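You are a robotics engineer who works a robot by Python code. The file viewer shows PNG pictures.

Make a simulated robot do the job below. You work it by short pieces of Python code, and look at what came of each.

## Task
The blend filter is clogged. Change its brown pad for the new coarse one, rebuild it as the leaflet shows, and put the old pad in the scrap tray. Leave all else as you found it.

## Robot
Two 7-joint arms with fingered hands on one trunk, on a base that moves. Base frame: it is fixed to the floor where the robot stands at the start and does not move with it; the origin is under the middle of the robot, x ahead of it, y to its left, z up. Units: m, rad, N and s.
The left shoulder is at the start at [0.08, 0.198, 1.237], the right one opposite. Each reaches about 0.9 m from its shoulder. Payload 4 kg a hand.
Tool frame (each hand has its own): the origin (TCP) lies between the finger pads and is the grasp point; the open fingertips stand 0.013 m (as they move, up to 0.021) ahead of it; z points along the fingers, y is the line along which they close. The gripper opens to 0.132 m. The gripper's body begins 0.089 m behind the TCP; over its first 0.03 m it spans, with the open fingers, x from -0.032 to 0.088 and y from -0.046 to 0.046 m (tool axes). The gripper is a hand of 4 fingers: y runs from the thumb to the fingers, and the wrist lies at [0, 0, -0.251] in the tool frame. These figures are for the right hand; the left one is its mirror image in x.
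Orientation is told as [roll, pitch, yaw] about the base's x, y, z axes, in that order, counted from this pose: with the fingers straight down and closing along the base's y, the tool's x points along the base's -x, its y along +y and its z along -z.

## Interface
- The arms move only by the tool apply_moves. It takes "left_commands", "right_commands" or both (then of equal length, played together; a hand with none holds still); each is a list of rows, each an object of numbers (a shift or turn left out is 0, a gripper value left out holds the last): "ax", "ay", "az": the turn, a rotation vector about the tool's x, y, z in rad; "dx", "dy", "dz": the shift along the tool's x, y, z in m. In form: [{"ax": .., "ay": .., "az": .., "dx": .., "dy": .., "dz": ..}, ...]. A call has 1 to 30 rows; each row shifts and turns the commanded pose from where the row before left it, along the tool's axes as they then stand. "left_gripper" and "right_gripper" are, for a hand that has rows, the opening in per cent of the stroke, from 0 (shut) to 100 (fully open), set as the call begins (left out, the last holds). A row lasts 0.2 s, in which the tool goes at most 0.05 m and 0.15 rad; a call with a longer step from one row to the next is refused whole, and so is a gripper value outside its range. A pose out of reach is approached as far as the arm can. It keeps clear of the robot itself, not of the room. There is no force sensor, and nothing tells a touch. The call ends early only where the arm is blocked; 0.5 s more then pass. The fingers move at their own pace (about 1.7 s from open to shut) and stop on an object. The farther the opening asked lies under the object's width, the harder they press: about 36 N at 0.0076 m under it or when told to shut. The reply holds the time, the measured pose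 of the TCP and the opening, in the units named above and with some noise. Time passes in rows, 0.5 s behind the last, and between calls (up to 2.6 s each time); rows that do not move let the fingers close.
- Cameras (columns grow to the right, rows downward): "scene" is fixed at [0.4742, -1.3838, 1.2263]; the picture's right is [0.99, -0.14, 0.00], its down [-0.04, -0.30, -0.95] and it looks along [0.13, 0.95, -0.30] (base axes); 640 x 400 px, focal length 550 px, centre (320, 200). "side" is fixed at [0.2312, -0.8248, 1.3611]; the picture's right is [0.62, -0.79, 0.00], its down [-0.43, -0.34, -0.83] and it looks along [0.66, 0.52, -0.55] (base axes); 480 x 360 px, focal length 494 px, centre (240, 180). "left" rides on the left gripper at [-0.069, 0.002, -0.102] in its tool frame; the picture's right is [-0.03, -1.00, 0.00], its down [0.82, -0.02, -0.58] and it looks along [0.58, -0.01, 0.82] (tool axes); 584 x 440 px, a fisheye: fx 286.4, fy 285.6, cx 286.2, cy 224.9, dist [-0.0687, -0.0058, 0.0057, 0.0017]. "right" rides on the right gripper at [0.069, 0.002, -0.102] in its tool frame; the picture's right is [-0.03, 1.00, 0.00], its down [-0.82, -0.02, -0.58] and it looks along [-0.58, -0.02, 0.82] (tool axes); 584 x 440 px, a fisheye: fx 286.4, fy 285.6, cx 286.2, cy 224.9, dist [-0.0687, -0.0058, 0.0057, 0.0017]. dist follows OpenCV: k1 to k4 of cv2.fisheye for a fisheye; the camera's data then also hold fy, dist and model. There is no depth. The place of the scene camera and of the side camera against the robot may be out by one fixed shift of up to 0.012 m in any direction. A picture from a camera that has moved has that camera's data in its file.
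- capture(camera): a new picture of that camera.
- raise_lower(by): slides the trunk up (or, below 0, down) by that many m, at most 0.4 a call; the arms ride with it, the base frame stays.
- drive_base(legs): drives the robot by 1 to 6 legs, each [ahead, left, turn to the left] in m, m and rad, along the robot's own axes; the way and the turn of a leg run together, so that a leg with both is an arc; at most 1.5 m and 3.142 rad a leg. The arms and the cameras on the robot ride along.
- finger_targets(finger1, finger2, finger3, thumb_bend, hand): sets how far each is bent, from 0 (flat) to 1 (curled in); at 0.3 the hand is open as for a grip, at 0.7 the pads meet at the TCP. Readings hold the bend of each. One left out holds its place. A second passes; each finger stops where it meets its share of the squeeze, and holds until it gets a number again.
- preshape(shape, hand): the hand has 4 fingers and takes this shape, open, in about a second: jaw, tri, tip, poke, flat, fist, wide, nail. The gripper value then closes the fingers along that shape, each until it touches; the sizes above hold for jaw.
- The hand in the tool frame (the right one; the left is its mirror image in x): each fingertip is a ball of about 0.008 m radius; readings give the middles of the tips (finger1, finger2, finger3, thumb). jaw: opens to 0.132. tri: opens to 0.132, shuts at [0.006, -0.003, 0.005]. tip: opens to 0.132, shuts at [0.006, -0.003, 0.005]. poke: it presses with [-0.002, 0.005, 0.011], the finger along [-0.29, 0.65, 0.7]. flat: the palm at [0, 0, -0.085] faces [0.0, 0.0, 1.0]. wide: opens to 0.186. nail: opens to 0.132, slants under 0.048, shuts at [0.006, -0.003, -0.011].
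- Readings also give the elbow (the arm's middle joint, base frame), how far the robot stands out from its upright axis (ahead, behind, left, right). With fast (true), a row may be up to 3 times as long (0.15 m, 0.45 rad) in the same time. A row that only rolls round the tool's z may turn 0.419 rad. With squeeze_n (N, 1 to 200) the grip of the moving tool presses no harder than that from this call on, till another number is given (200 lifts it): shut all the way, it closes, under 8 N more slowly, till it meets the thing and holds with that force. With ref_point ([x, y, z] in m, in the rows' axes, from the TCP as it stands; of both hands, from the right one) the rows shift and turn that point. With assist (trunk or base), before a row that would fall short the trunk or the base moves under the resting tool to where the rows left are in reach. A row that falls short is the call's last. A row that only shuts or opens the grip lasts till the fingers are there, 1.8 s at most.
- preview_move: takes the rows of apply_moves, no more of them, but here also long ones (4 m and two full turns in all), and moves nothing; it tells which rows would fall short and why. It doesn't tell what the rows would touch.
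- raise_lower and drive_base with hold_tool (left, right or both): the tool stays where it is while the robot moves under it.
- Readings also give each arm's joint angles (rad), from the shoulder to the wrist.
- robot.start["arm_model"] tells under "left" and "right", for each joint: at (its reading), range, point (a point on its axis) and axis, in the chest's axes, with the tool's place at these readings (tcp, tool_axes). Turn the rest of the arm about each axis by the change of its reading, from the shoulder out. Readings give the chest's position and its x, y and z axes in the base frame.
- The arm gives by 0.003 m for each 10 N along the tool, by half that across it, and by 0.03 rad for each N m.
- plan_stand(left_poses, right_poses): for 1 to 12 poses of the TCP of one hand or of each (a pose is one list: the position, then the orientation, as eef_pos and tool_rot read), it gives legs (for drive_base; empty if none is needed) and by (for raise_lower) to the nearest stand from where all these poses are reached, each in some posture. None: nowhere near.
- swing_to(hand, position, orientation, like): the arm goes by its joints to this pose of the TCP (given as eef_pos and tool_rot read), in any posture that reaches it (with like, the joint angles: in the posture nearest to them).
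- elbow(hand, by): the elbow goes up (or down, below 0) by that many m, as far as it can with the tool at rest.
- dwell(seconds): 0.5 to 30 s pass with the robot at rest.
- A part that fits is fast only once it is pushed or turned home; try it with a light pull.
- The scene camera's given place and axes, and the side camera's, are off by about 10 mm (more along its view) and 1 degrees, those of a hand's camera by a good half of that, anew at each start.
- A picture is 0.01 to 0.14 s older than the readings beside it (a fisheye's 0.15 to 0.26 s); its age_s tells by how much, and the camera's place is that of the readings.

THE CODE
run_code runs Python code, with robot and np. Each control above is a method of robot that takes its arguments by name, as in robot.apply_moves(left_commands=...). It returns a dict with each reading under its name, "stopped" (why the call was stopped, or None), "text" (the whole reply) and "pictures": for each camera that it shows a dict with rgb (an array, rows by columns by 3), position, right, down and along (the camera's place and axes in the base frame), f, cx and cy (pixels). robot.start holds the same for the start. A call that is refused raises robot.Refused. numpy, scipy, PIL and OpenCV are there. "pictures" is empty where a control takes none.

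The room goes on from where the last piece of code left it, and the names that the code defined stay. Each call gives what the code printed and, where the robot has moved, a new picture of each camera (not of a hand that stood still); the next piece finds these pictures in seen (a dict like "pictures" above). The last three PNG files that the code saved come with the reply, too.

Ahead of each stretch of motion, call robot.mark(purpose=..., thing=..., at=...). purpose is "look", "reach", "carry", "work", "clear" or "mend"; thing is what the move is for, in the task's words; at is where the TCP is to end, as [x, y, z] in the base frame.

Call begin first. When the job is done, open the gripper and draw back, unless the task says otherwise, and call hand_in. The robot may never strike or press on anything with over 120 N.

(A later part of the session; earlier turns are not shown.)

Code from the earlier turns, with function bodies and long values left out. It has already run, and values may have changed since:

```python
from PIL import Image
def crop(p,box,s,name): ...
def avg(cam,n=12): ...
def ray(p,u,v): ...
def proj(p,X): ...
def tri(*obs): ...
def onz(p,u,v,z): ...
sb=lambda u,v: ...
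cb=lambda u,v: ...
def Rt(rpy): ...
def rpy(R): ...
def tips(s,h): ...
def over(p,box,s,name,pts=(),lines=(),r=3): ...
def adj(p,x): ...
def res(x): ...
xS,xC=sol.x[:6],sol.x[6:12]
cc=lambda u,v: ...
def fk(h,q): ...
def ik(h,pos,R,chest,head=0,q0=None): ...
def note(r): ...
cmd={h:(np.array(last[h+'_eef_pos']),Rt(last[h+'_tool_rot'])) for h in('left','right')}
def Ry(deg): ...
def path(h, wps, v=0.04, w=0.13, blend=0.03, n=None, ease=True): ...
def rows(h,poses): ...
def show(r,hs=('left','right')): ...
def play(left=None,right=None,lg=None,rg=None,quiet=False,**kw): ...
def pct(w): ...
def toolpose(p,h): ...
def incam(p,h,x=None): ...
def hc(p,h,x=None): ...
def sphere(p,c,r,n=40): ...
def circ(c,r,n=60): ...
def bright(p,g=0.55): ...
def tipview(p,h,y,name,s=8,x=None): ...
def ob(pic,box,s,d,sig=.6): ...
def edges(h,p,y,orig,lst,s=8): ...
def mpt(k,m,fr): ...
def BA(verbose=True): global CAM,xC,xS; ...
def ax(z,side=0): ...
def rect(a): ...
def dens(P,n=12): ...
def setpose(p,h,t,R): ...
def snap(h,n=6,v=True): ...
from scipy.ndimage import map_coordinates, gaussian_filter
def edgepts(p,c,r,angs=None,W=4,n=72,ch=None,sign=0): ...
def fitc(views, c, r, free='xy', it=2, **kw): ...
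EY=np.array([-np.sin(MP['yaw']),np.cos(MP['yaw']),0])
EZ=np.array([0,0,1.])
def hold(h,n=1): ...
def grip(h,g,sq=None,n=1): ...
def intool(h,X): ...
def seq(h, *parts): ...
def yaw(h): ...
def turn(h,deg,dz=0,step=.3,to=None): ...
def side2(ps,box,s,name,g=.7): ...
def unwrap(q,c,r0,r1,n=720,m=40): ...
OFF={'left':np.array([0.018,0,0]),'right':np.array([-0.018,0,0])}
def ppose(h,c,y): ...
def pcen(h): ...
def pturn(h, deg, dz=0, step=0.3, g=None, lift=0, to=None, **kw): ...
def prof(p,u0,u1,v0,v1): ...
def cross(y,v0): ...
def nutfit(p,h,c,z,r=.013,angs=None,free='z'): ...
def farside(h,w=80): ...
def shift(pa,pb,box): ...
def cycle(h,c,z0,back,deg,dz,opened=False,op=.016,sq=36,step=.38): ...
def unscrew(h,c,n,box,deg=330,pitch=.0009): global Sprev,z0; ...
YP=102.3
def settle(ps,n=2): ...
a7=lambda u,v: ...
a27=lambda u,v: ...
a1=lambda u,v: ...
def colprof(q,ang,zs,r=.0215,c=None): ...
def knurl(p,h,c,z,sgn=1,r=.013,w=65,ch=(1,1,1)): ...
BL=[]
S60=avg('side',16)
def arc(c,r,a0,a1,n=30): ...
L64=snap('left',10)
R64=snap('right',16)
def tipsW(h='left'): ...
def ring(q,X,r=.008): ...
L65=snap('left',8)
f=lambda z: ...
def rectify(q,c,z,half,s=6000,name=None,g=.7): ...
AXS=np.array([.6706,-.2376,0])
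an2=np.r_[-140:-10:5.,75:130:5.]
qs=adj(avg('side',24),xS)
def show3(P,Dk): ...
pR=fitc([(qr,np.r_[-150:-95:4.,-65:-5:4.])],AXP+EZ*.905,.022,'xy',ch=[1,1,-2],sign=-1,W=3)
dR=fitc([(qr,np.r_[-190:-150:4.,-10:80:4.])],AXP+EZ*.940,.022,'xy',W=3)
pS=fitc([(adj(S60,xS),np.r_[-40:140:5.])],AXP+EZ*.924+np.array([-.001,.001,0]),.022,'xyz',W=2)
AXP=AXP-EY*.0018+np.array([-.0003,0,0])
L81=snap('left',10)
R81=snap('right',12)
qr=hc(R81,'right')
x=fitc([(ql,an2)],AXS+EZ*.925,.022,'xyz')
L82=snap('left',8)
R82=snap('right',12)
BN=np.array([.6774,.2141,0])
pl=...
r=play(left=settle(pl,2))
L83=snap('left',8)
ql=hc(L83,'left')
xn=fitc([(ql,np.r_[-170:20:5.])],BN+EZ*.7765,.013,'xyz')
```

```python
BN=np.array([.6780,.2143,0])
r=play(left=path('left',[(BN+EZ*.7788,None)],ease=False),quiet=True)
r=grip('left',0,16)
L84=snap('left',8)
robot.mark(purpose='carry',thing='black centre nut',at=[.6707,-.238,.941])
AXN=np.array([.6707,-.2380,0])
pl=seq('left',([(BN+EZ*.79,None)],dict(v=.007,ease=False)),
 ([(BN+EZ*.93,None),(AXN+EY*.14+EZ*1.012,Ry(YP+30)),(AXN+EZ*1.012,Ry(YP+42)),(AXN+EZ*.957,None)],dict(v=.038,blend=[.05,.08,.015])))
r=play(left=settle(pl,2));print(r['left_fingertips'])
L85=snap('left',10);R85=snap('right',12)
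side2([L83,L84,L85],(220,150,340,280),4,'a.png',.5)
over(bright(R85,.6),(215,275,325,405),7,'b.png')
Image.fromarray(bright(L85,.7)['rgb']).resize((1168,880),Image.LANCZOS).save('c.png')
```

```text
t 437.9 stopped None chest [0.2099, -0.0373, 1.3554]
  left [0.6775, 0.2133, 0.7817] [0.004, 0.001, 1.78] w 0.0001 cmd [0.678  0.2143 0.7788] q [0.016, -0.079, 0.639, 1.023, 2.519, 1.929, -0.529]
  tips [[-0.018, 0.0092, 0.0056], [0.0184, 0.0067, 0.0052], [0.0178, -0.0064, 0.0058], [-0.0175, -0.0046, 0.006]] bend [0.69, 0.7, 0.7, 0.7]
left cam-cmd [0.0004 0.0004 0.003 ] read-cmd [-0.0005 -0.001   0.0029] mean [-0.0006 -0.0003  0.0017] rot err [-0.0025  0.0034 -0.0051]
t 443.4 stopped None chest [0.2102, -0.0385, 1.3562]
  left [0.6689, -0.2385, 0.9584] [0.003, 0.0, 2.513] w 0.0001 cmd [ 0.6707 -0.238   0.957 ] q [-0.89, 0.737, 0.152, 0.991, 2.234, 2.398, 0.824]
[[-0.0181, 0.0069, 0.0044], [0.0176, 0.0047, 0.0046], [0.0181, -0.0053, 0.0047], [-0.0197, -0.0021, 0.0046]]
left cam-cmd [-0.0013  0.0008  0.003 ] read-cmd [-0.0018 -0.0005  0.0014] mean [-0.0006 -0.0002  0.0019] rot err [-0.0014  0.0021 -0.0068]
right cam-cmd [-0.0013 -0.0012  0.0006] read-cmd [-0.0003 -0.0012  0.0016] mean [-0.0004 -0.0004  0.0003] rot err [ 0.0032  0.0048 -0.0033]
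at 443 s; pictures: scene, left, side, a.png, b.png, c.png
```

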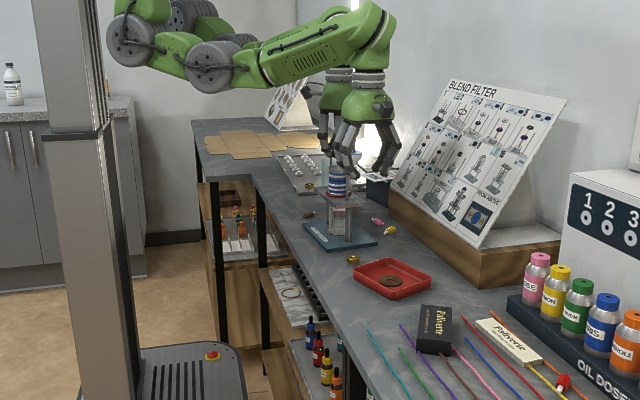

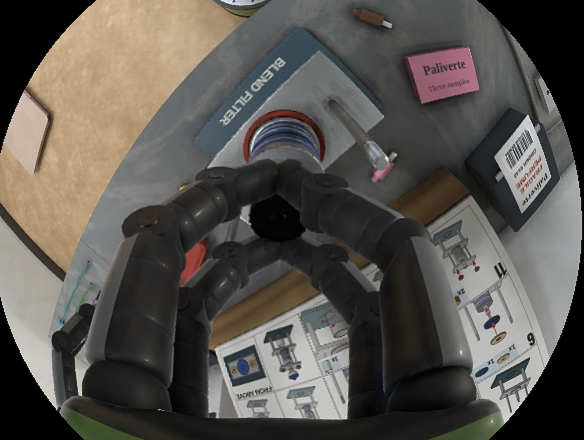

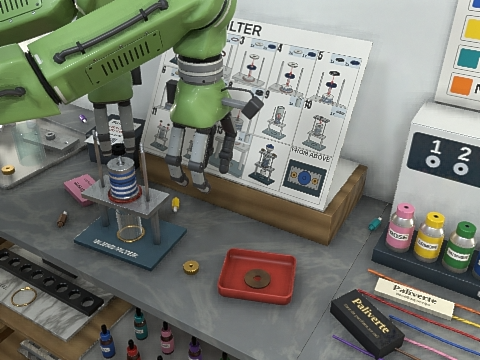

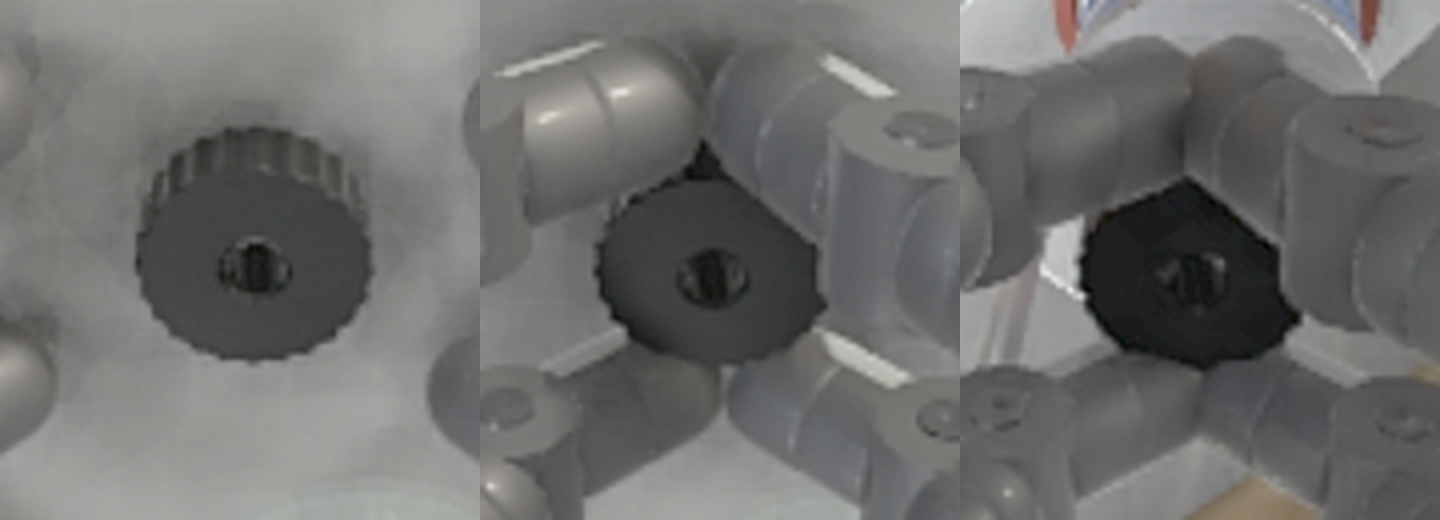

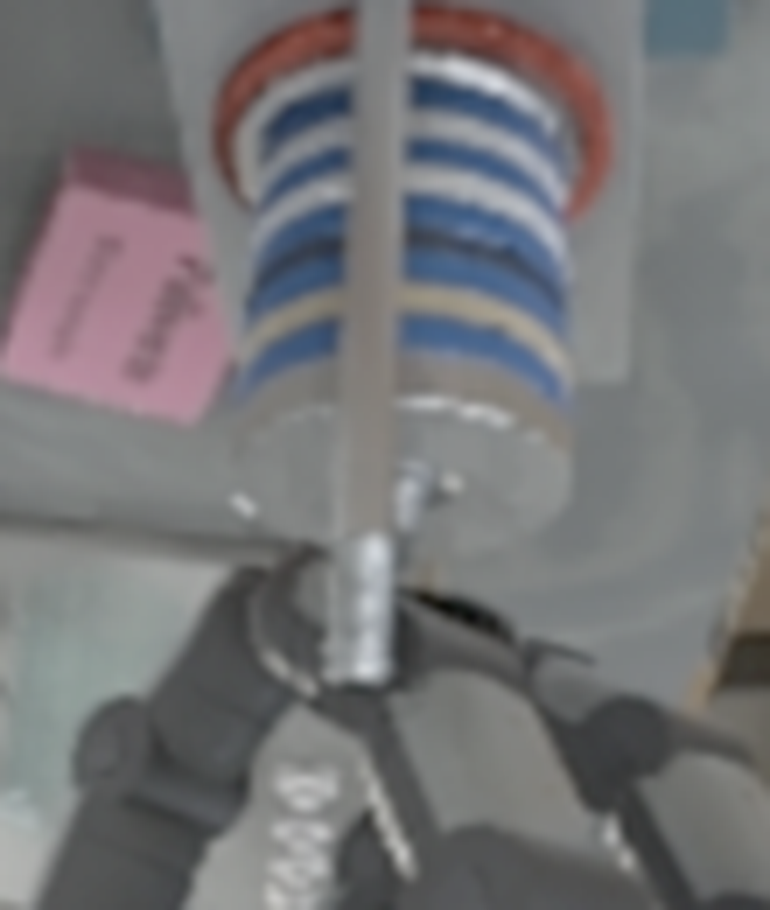

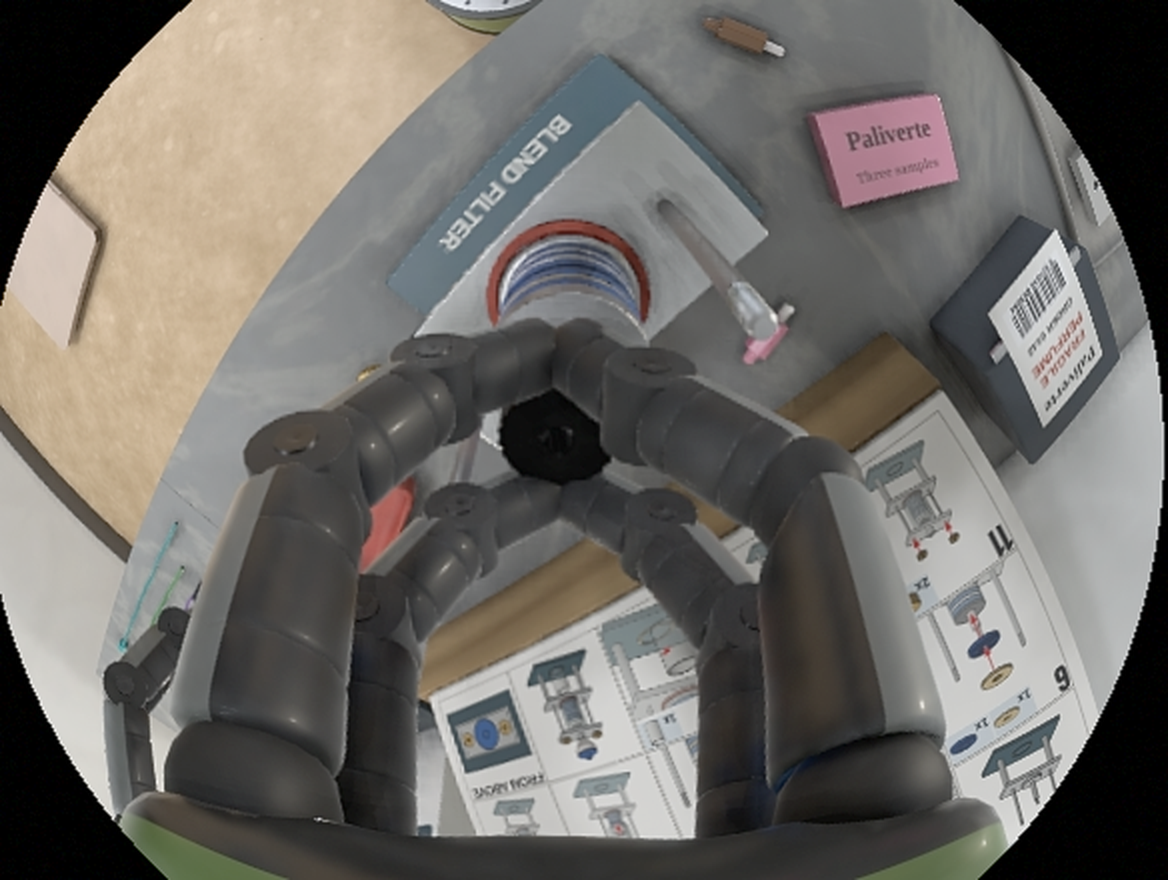

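```python
S85=avg('side',32);qs=adj(S85,xS)
crop(bright(S85,.5),(100,130,145,180),20,'c.png')
def rel(p,zn,rn=.013,label=''):
    q=hc(p,'left');t,R=toolpose(p,'left');y=np.degrees(rpy(R)[2])
    # nut: far and left rim; stack: O-ring's outer rim, near side
    n=fitc([(q,y+np.r_[60:200:4.])],np.r_[t[:2],t[2]-zn],rn,'xy',W=3,ch=[1,1,1],sign=1)
    o=fitc([(q,y+np.r_[-80:81:4.])],AXN+EZ*.8635,.0305,'xyr',ch=[2,-1,-1],sign=-1)
    print(label,'nut-ring',(n-o)[:2],'nut in tool',R.T@(n[:3]-t));return q,n,o
q1,n1,o1=rel(BL[-2][1],.002,label='on thread')
q2,n2,o2=rel(BL[-5][1],.001,label='on thread')
q3,n3,o3=rel(L85,.002,label='now')
W=Image.new('RGB',(1440,960))
W.paste(over(bright(q1,.5),(220,100,340,260),6,None,lines=[circ(n1[:3],.013),circ(o1[:3],o1[3])]),(0,0))
W.paste(over(bright(q3,.5),(220,100,340,260),6,None,lines=[circ(n3[:3],.013),circ(o3[:3],o3[3])]),(720,0));W.save('a.png')
```

```text
fit [ 0.6723 -0.2401  0.9395  0.013 ] n 35 med 0.16
fit [ 0.6713 -0.2396  0.8635  0.0297] n 41 med 0.12
on thread nut-ring [ 0.001  -0.0006] nut in tool [0.0025 0.0009 0.002 ]
fit [ 0.6721 -0.239   0.9386  0.013 ] n 35 med 0.18
fit [ 0.6708 -0.2388  0.8635  0.0296] n 41 med 0.1
on thread nut-ring [ 0.0013 -0.0003] nut in tool [0.0017 0.0001 0.001 ]
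fit [ 0.6699 -0.2389  0.955   0.013 ] n 35 med 0.2
fit [ 0.6716 -0.2381  0.8635  0.0294] n 41 med 0.1
now nut-ring [-0.0017 -0.0008] nut in tool [-0.0001  0.0013  0.002 ]
at 443 s; pictures: c.png, a.png
```

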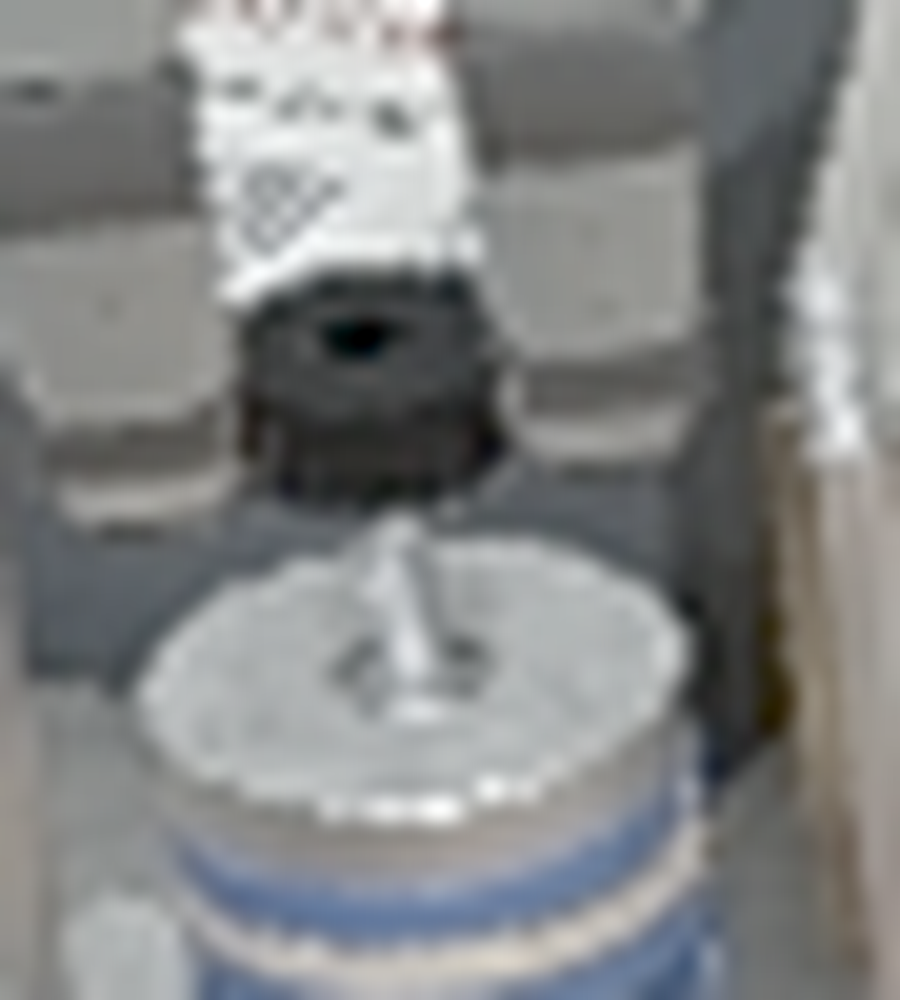

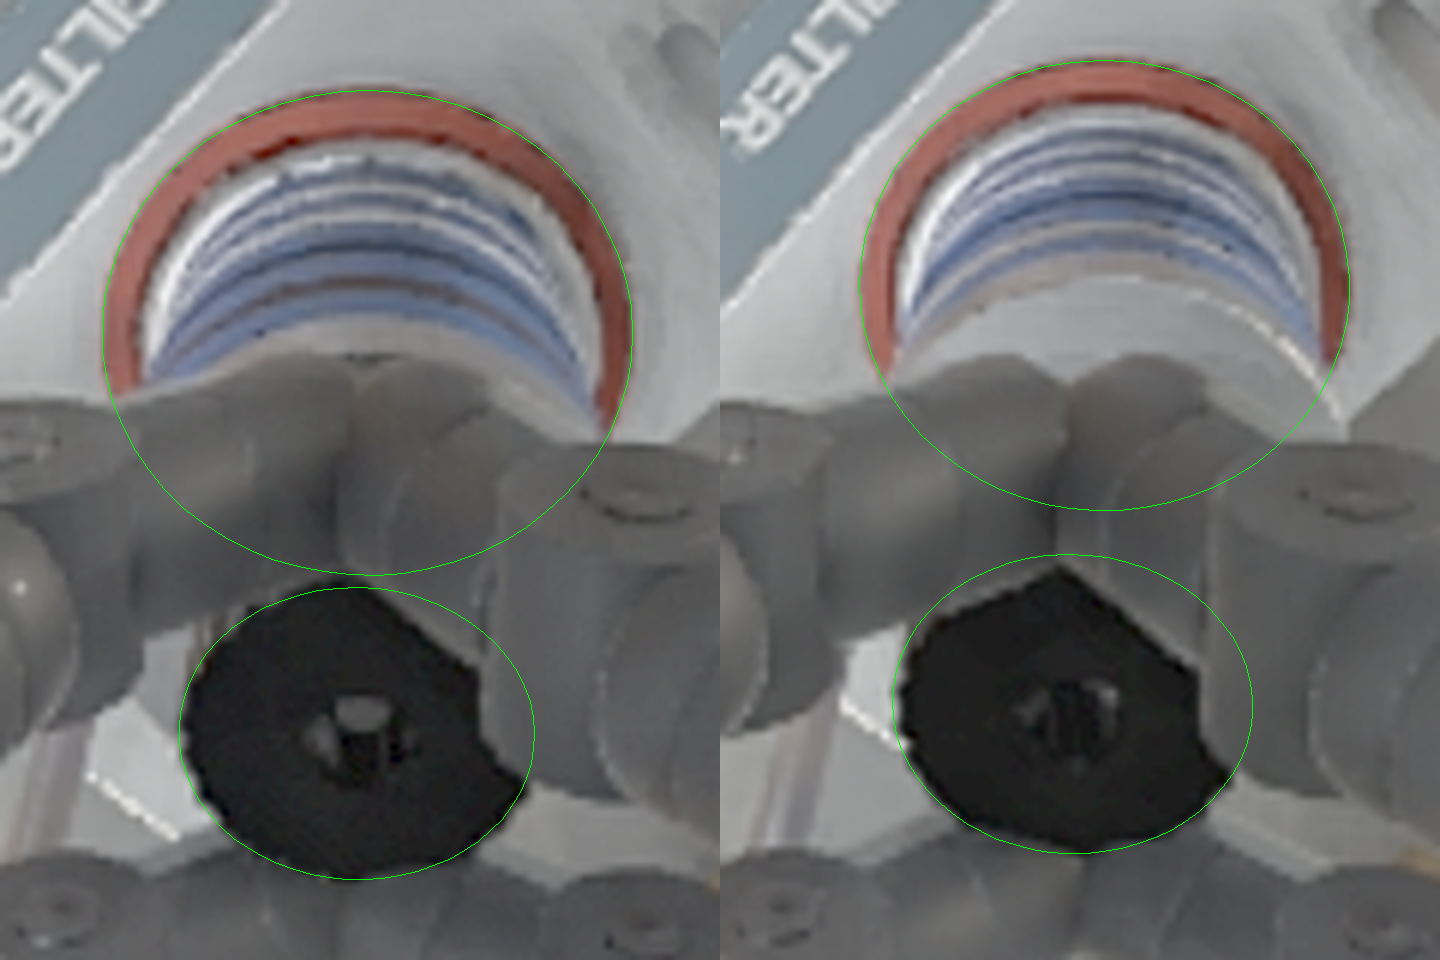

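```python
AXQ=np.array([.6722,-.2370,0])
r=play(left=settle(path('left',[(AXQ+EZ*.9545,None),(AXQ+EZ*.9440,None)],v=.003,blend=.001),1));print(r['left_fingertips'])
L86=snap('left',10);S86=avg('side',32)
side2([S85,S86],(100,130,145,180),15,'c.png',.5)
side2([BL[-2][1],L85,L86],(240,130,320,260),6,'a.png',.45)
```

```text
t 445.5 stopped None chest [0.2102, -0.0383, 1.3562]
  left [0.6701, -0.2376, 0.9457] [0.003, -0.002, 2.511] w 0.0001 cmd [ 0.6722 -0.237   0.944 ] q [-0.887, 0.744, 0.119, 0.979, 2.279, 2.335, 0.862]
[[-0.0181, 0.0069, 0.0044], [0.0176, 0.0047, 0.0046], [0.0181, -0.0053, 0.0047], [-0.0197, -0.0021, 0.0046]]
left cam-cmd [-0.0026  0.0001  0.0006] read-cmd [-0.0021 -0.0006  0.0017] mean [-0.001  -0.0003  0.0018] rot err [-0.0008  0.0035 -0.0085]
at 445 s; pictures: scene, left, side, c.png, a.png
```

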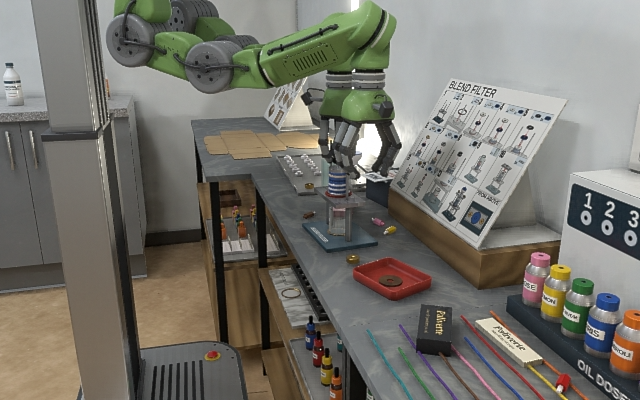

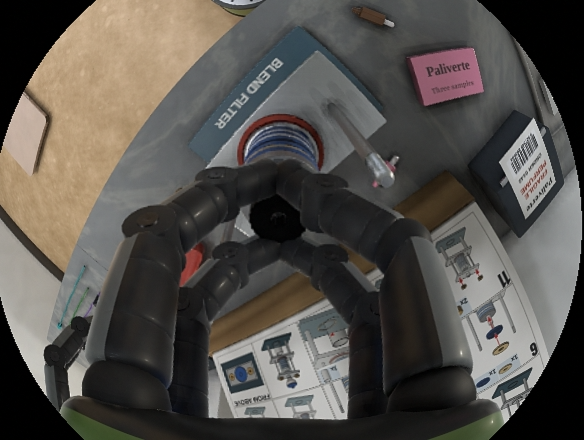

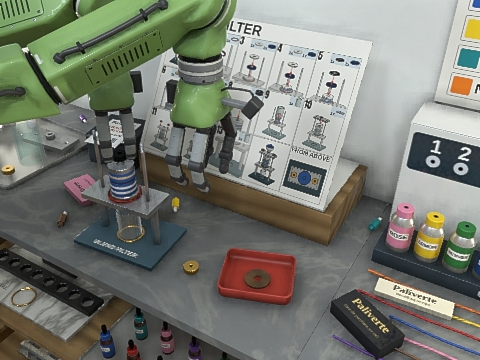

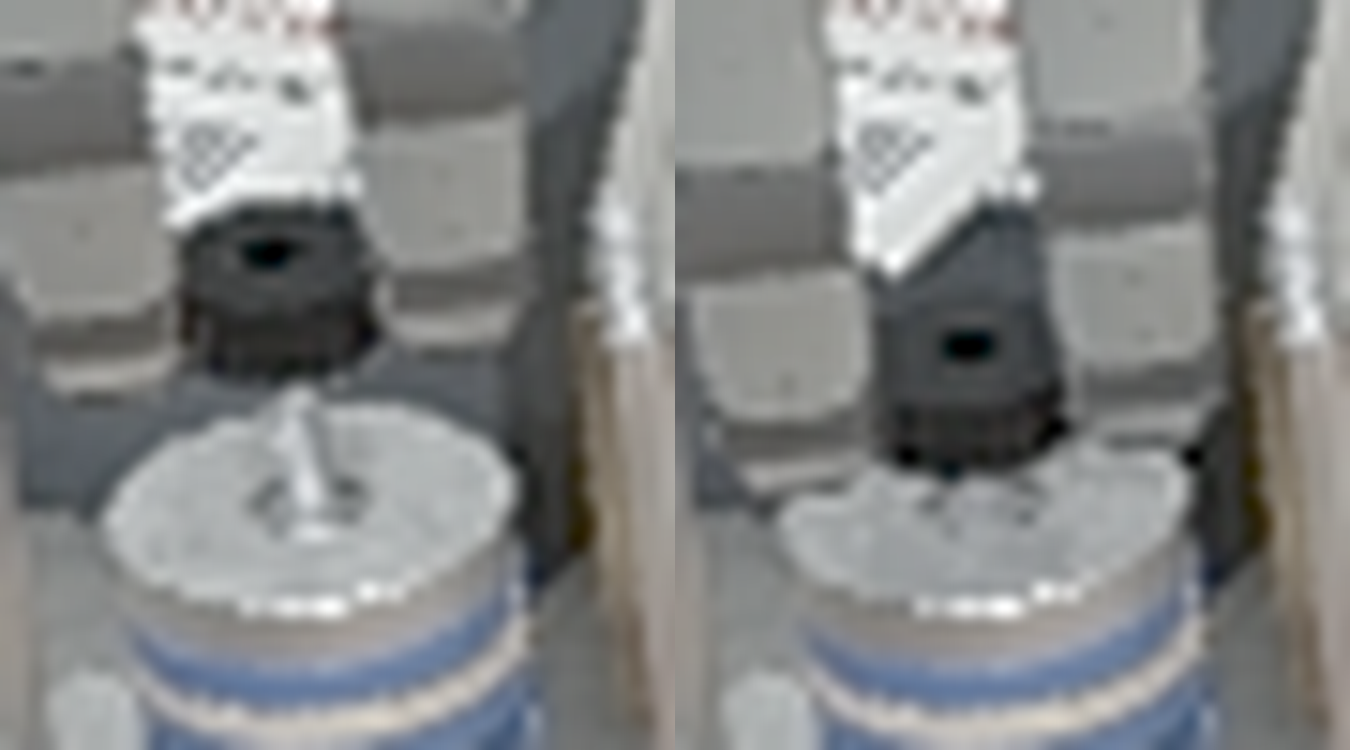

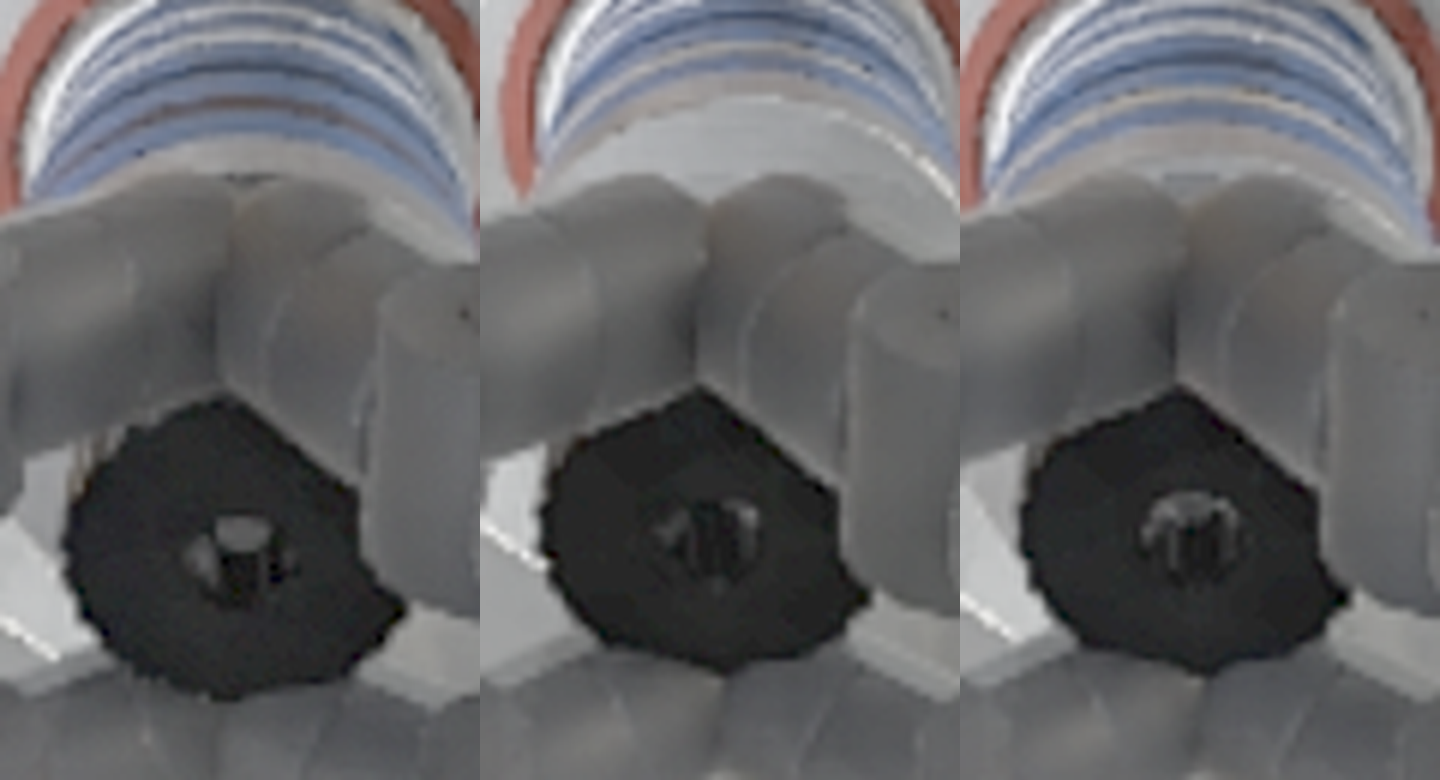

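```python
robot.mark(purpose='work',thing='black centre nut',at=[.6712,-.2378,.9405])
AXN=np.array([.6712,-.2379,0])
p1=path('left',[(AXQ+EZ*.9412,None)],v=.002,ease=False);keep=cmd['left'];cmd['left']=p1[-1]
p2=turn('left',-85,step=.3,to=AXN+EZ*.9403);cmd['left']=keep
r=play(left=p1+p2);print(r['left_fingertips'])
L87=snap('left',8)
BS=[];tin=80
for i in range(2):
    back=yaw('left')-(YP+43.5)
    a,b=cycle('left',AXN,.9397-tin/360*.001,back,-87,-.0008,op=.022);tin+=83;BS.append((a,b))
side2([BL[-1][0],BS[0][0],BS[1][0]],(240,170,320,260),6,'a.png',.5)
side2([L87,BS[0][1],BS[1][1]],(240,150,320,260),6,'b.png',.5)
```

```text
t 447.7 stopped None chest [0.2103, -0.0386, 1.3562]
  left [0.6697, -0.2399, 0.9414] [0.0, -0.003, 1.025] w 0.0001 cmd [ 0.6712 -0.2379  0.9403] q [-0.89, 0.681, 0.265, 0.867, 2.313, 2.279, -0.581]
[[-0.0181, 0.0069, 0.0044], [0.0176, 0.0047, 0.0046], [0.0181, -0.0053, 0.0047], [-0.0197, -0.0021, 0.0046]]
left cam-cmd [-0.0037 -0.0001  0.0024] read-cmd [-0.0015 -0.002   0.0011] mean [-0.0015 -0.0004  0.0018] rot err [ 0.0021 -0.0014 -0.0102]
t 452.6 cmd [ 0.6712 -0.2379  0.9387] read [0.6698, -0.2388, 0.9398] [0.004, -0.001, 1.017] q7 0.916 -0.581 tips [ 0.0051  0.0027 -0.0051 -0.0038]
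t 457.4 cmd [ 0.6712 -0.2379  0.9384] read [0.6695, -0.2378, 0.9397] [0.004, 0.002, 1.019] q7 0.915 -0.571 tips [ 0.0054  0.0034 -0.0051  0.0012]
at 457 s; pictures: scene, left, side, a.png, b.png
```

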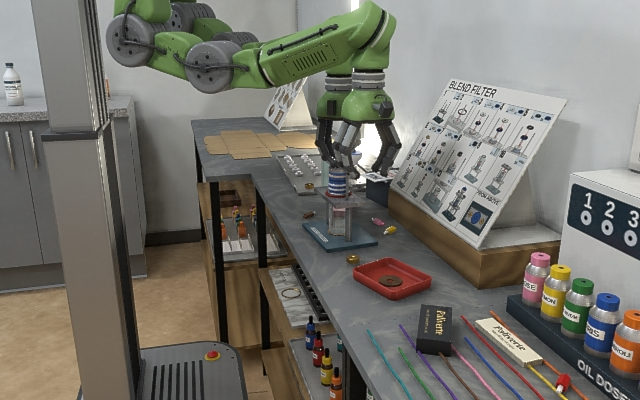

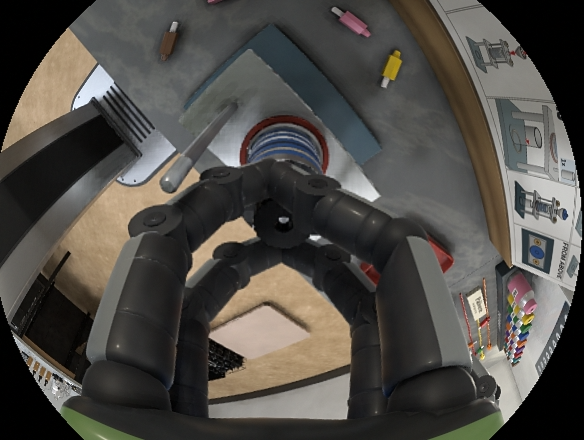

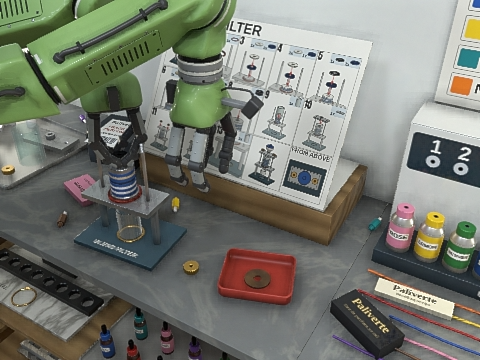

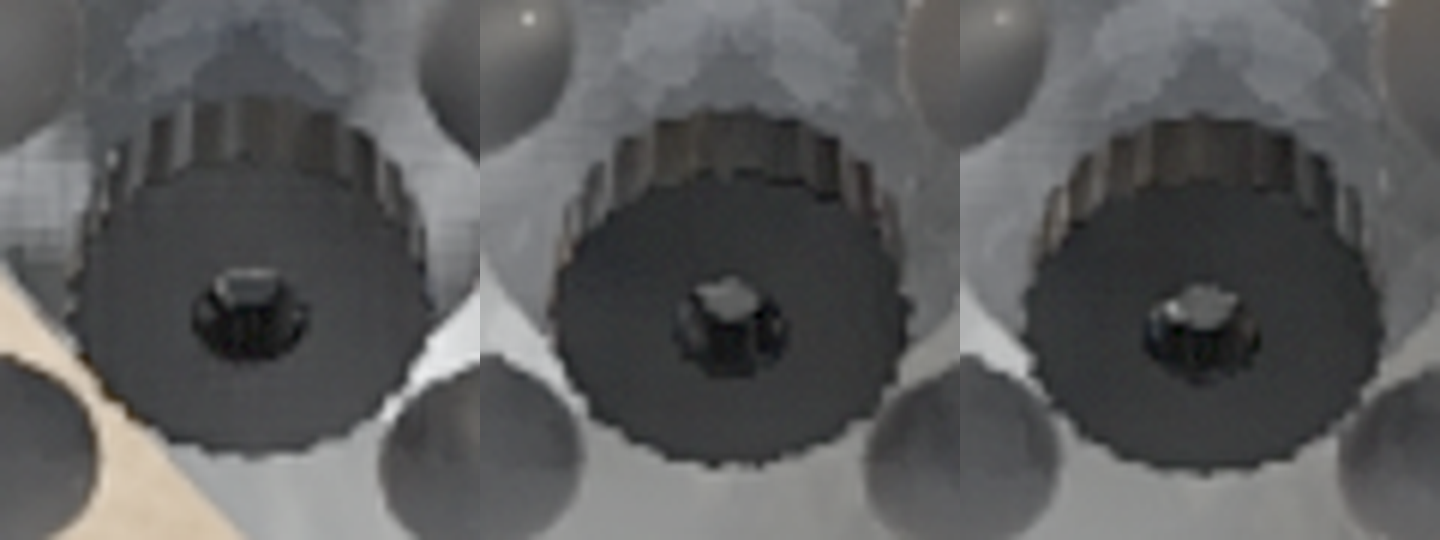

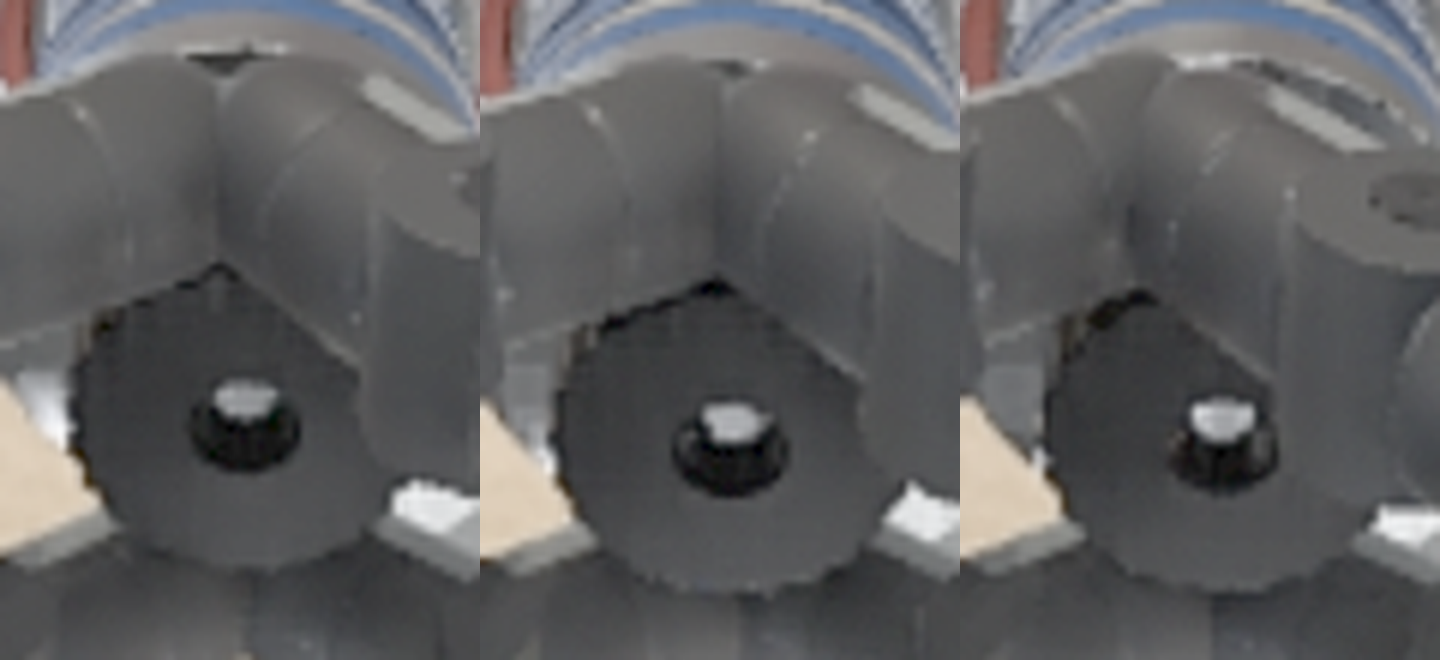

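```python
import io,contextlib
def depth(p,z,h='left',c=None,r=.013,ch=[1,1,1],sign=1):
    # row of the stud tip's far edge against the nut's far rim, in px
    q=hc(p,h);t,R=toolpose(p,h);y=np.degrees(rpy(R)[2])+(180 if h=='left' else 0);c=AXN if c is None else c
    with contextlib.redirect_stdout(io.StringIO()): x=fitc([(q,y+np.r_[-100:101:5.])],c+EZ*z,r,'xy',W=3,ch=ch,sign=sign)
    u,v=proj(q,x[:3])[0];im=p['rgb'].astype(float).mean(2);vv=np.arange(-8,9,.1)
    s=np.mean([map_coordinates(im,[v+vv,np.full(len(vv),u+k)],order=1) for k in(-1.5,-.5,.5,1.5)],0)
    i=s.argmax();lo=s[i:].min();j=i+np.argmax(s[i:]<(s[i]+lo)/2);return round(vv[j],2)
print('unscrewing',[(int(114+82.7*k),depth(BL[k][0],.935+(114+82.7*k)/360*.001)) for k in range(len(BL))])
for i in range(8):
    back=yaw('left')-(YP+43.5)
    a,b=cycle('left',AXN,.9397-tin/360*.001,back,-87,-.0006,op=.022);tin+=83;BS.append((a,b))
print('screwing',[(80+83*k,depth(BS[k][0],.9393-(80+83*k)/360*.001)) for k in range(len(BS))])
side2([BS[1][0],BS[5][0],BS[-1][0]],(240,170,320,260),6,'a.png',.5)
```

```text
unscrewing [(114, np.float64(2.3)), (196, np.float64(2.4)), (279, np.float64(1.8)), (362, np.float64(1.4)), (444, np.float64(1.3)), (527, np.float64(1.0)), (610, np.float64(0.3)), (692, np.float64(0.5)), (775, np.float64(0.2)), (858, np.float64(-0.4)), (941, np.float64(-0.7)), (1023, np.float64(-1.0)), (1106, np.float64(-1.0)), (1189, np.float64(-1.4)), (1271, np.float64(-1.2)), (1354, np.float64(-1.6)), (1437, np.float64(-1.7)), (1519, np.float64(-6.3))]
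t 462.0 cmd [ 0.6712 -0.2379  0.9384] read [0.6697, -0.2388, 0.9382] [0.007, -0.002, 1.021] q7 0.916 -0.583 tips [ 0.0044  0.0022 -0.0023 -0.0019]
t 467.0 cmd [ 0.6712 -0.2379  0.9382] read [0.6688, -0.2387, 0.9388] [0.003, 0.0, 1.019] q7 0.908 -0.579 tips [ 0.0075  0.0029 -0.0039 -0.0016]
t 471.6 cmd [ 0.6712 -0.2379  0.938 ] read [0.6702, -0.2382, 0.9384] [0.0, -0.001, 1.021] q7 0.913 -0.574 tips [ 0.0053  0.0044 -0.0049 -0.0024]
t 476.4 cmd [ 0.6712 -0.2379  0.9377] read [0.6685, -0.2392, 0.9393] [0.002, 0.003, 1.02] q7 0.908 -0.572 tips [ 0.0048  0.0053 -0.0043 -0.0035]
t 481.0 cmd [ 0.6712 -0.2379  0.9375] read [0.6694, -0.2386, 0.938] [0.004, 0.003, 1.019] q7 0.916 -0.574 tips [ 0.0063  0.0026 -0.0055  0.0017]
t 485.8 cmd [ 0.6712 -0.2379  0.9373] read [0.6706, -0.2387, 0.9386] [0.004, -0.001, 1.021] q7 0.913 -0.569 tips [ 0.0034  0.0021 -0.0036 -0.0024]
t 490.5 cmd [ 0.6712 -0.2379  0.937 ] read [0.6704, -0.239, 0.9389] [0.001, -0.002, 1.019] q7 0.915 -0.569 tips [ 0.006   0.0037 -0.0042 -0.0034]
t 495.6 cmd [ 0.6712 -0.2379  0.9368] read [0.6701, -0.2396, 0.9391] [0.007, -0.001, 1.024] q7 0.922 -0.564 tips [ 0.0072  0.0032 -0.0063 -0.0018]
screwing [(80, np.float64(-1.9)), (163, np.float64(-1.7)), (246, np.float64(-1.4)), (329, np.float64(-1.5)), (412, np.float64(-1.0)), (495, np.float64(-0.6)), (578, np.float64(-0.3)), (661, np.float64(0.2)), (744, np.float64(0.4)), (827, np.float64(0.5))]
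at 496 s; pictures: scene, side, a.png
```

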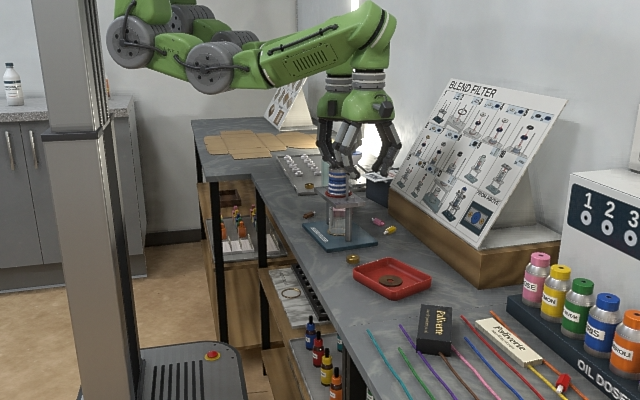

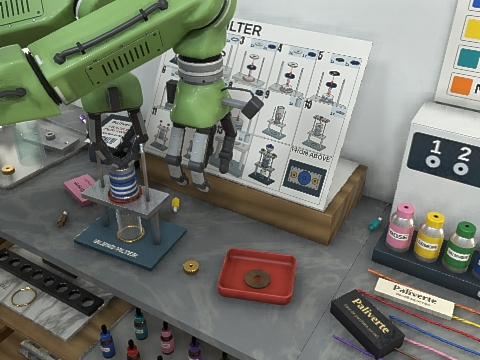

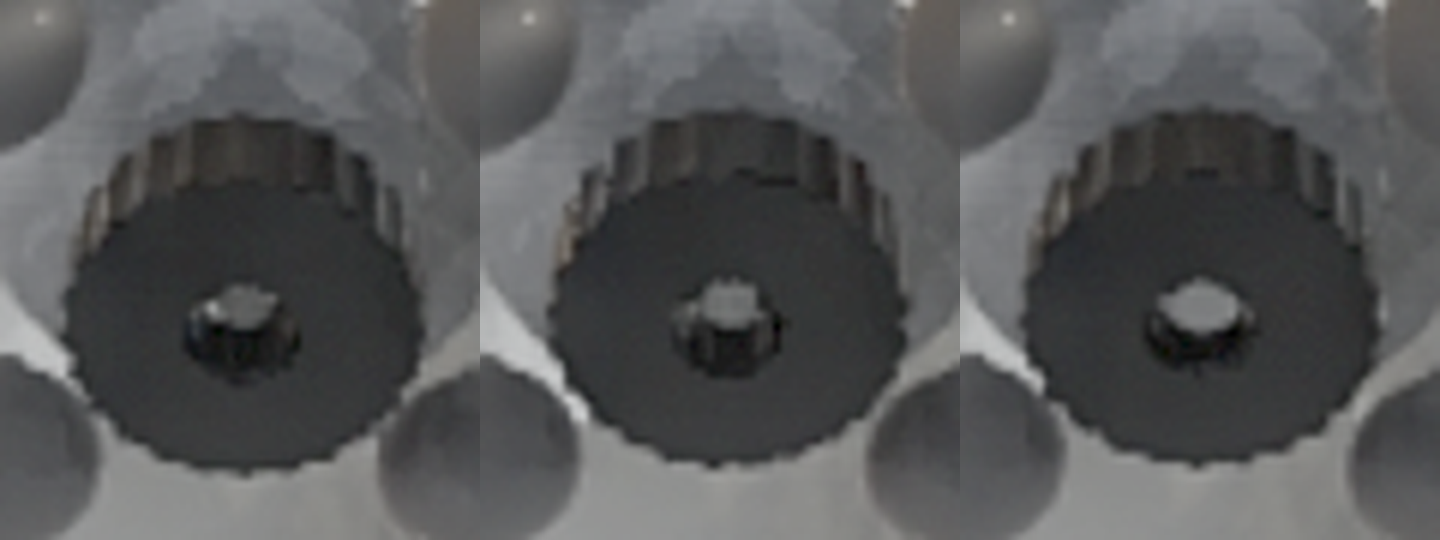

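```python
def phase(p,h,c,z,**kw):
    with contextlib.redirect_stdout(io.StringIO()): o=knurl(p,h,c,z,**kw)
    return round(np.degrees(np.angle(o[24]))/24%15,1),round(abs(o[24]),3)
for i in range(7):
    back=yaw('left')-(YP+43.5)
    a,b=cycle('left',AXN,max(.9397-tin/360*.001,.9362),back,-86,-.0003,op=.022);BS.append((a,b))
    zz=max(.9393-tin/360*.001,.935);print('   before this stroke',tin,depth(a,zz),phase(a,'left',AXN,zz));tin+=82
side2([BL[0][0],BS[-2][0],BS[-1][0]],(240,170,320,260),6,'a.png',.5)
```

```text
t 500.5 cmd [ 0.6712 -0.2379  0.9369] read [0.6694, -0.2386, 0.9394] [0.002, -0.001, 1.043] q7 0.913 -0.543 tips [ 0.0052  0.0046 -0.0052 -0.0037]
   before this stroke 910 1.0 (np.float64(2.9), np.float64(0.037))
t 505.2 cmd [ 0.6712 -0.2379  0.9366] read [0.6699, -0.2373, 0.9388] [0.005, -0.003, 1.039] q7 0.925 -0.545 tips [ 0.0049  0.0019 -0.0034 -0.0016]
   before this stroke 992 1.1 (np.float64(10.2), np.float64(0.04))
t 509.8 cmd [ 0.6712 -0.2379  0.9364] read [0.6698, -0.2377, 0.9375] [0.004, 0.003, 1.038] q7 0.916 -0.546 tips [ 0.0055  0.0041 -0.0048 -0.0019]
   before this stroke 1074 1.5 (np.float64(14.7), np.float64(0.036))
t 514.5 cmd [ 0.6712 -0.2379  0.9362] read [0.6703, -0.24, 0.9376] [0.004, 0.002, 1.034] q7 0.92 -0.548 tips [ 0.0073  0.0033 -0.005  -0.0024]
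   before this stroke 1156 1.9 (np.float64(3.2), np.float64(0.038))
t 519.2 cmd [ 0.6712 -0.2379  0.936 ] read [0.6699, -0.238, 0.9374] [0.006, -0.002, 1.037] q7 0.925 -0.541 tips [ 0.0056  0.0031 -0.0062 -0.002 ]
   before this stroke 1238 2.0 (np.float64(7.0), np.float64(0.045))
t 524.1 cmd [ 0.6712 -0.2379  0.9359] read [0.6696, -0.2389, 0.9385] [0.005, -0.002, 1.038] q7 0.92 -0.545 tips [ 0.0038  0.0041 -0.0049 -0.0012]
   before this stroke 1320 2.2 (np.float64(1.5), np.float64(0.036))
t 528.9 cmd [ 0.6712 -0.2379  0.9359] read [0.6705, -0.2381, 0.9365] [0.006, -0.001, 1.033] q7 0.92 -0.543 tips [ 0.0057  0.0025 -0.0031 -0.0018]
   before this stroke 1402 3.0 (np.float64(6.9), np.float64(0.046))
at 529 s; pictures: scene, side, a.png
```

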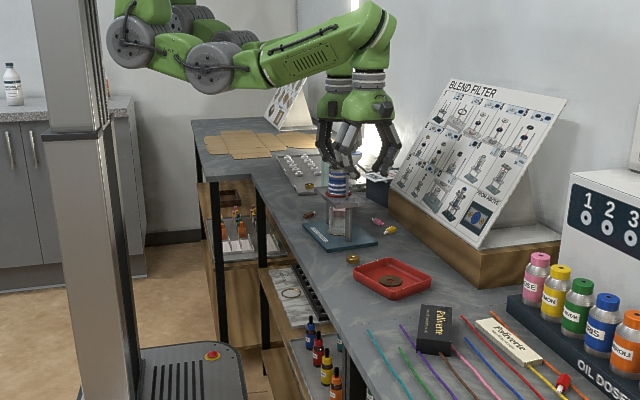

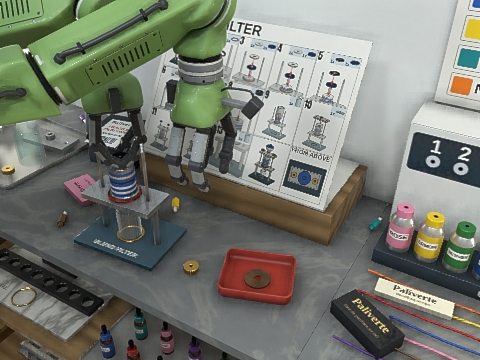

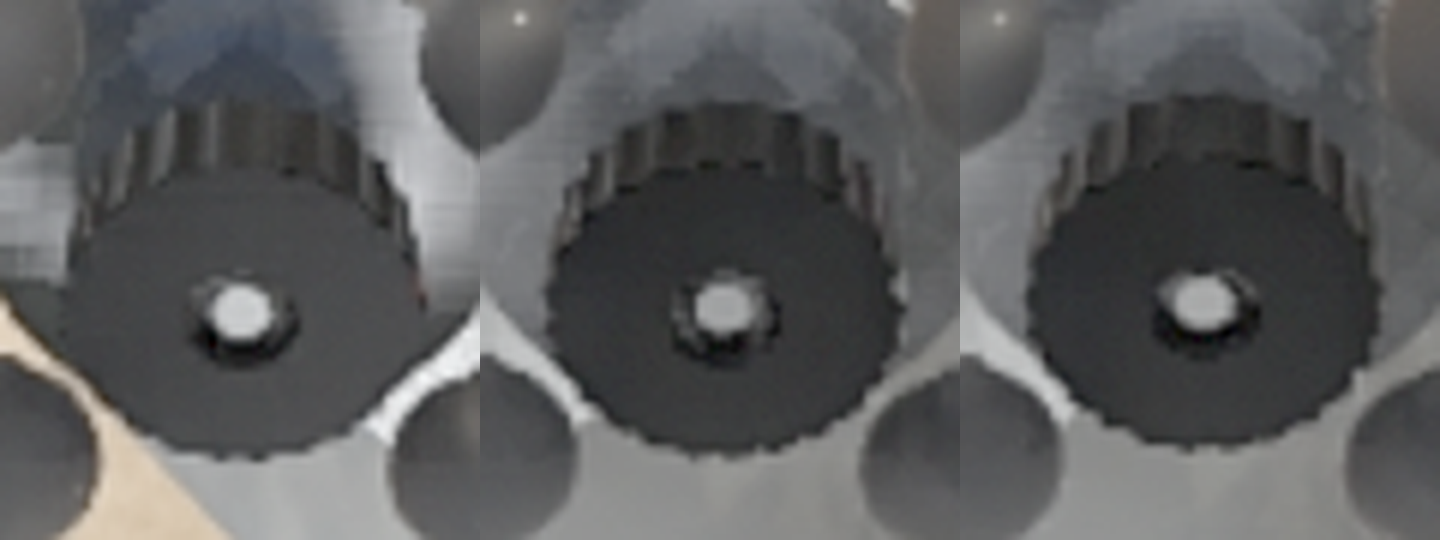

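```python
OFF['left']=np.array([.0162,0,0]);AXN=np.array([.6711,-.2377,0])
p1=turn('left',YP-10-yaw('left'),step=.3,to=AXN+EZ*.9365);keep=cmd['left'];cmd['left']=p1[-1]
p2=path('left',[ppose('left',AXN+EZ*.9365,YP+17.5)],v=.006,w=.145,ease=False);cmd['left']=keep
robot.mark(purpose='work',thing='black centre nut',at=list(map(float,p2[-1][0])))
r=play(left=hold('left',1)+p1+p2,lg=pct(.044));print(r['left_fingertips'])
La=snap('left',8);print(depth(La,.935),phase(La,'left',AXN,.935))
r=grip('left',0,200)
Lb=snap('left',8);print(phase(Lb,'left',AXN,.935))
side2([La,Lb],(200,160,360,300),4,'a.png',.5)
```

```text
t 531.5 stopped None chest [0.2096, -0.039, 1.3516]
  left [0.6615, -0.2251, 0.939] [0.002, 0.004, 2.086] w 0.0446 cmd [ 0.663  -0.2236  0.9365] q [-0.881, 0.588, 0.333, 0.937, 2.265, 2.354, 0.421]
[[-0.0177, 0.0299, 0.0057], [0.0177, 0.0298, 0.0057], [0.0182, -0.0295, 0.0051], [-0.0192, -0.0311, 0.0056]]
left cam-cmd [-0.002   0.0005  0.0033] read-cmd [-0.0015 -0.0015  0.0025] mean [-0.0019  0.0005  0.003 ] rot err [-0.005  -0.     -0.0047]
2.2 (np.float64(12.5), np.float64(0.038))
t 533.8 stopped None chest [0.2099, -0.0403, 1.3535]
  left [0.6613, -0.2235, 0.9372] [0.001, -0.001, 2.084] w 0.0067 cmd [ 0.663  -0.2236  0.9365] q [-0.881, 0.59, 0.333, 0.934, 2.265, 2.356, 0.417]
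  tips [[-0.0179, 0.0055, 0.0043], [0.0181, 0.0158, 0.0035], [0.0179, -0.0189, 0.0043], [-0.0181, -0.0041, 0.0031]] bend [0.72, 0.66, 0.65, 0.72]
left cam-cmd [-0.0008 -0.0003  0.0033] read-cmd [-0.0017  0.0001  0.0007] mean [-0.0018  0.0004  0.0027] rot err [-0.0003  0.0021 -0.0072]
(np.float64(11.6), np.float64(0.039))
at 534 s; pictures: scene, left, side, a.png
```

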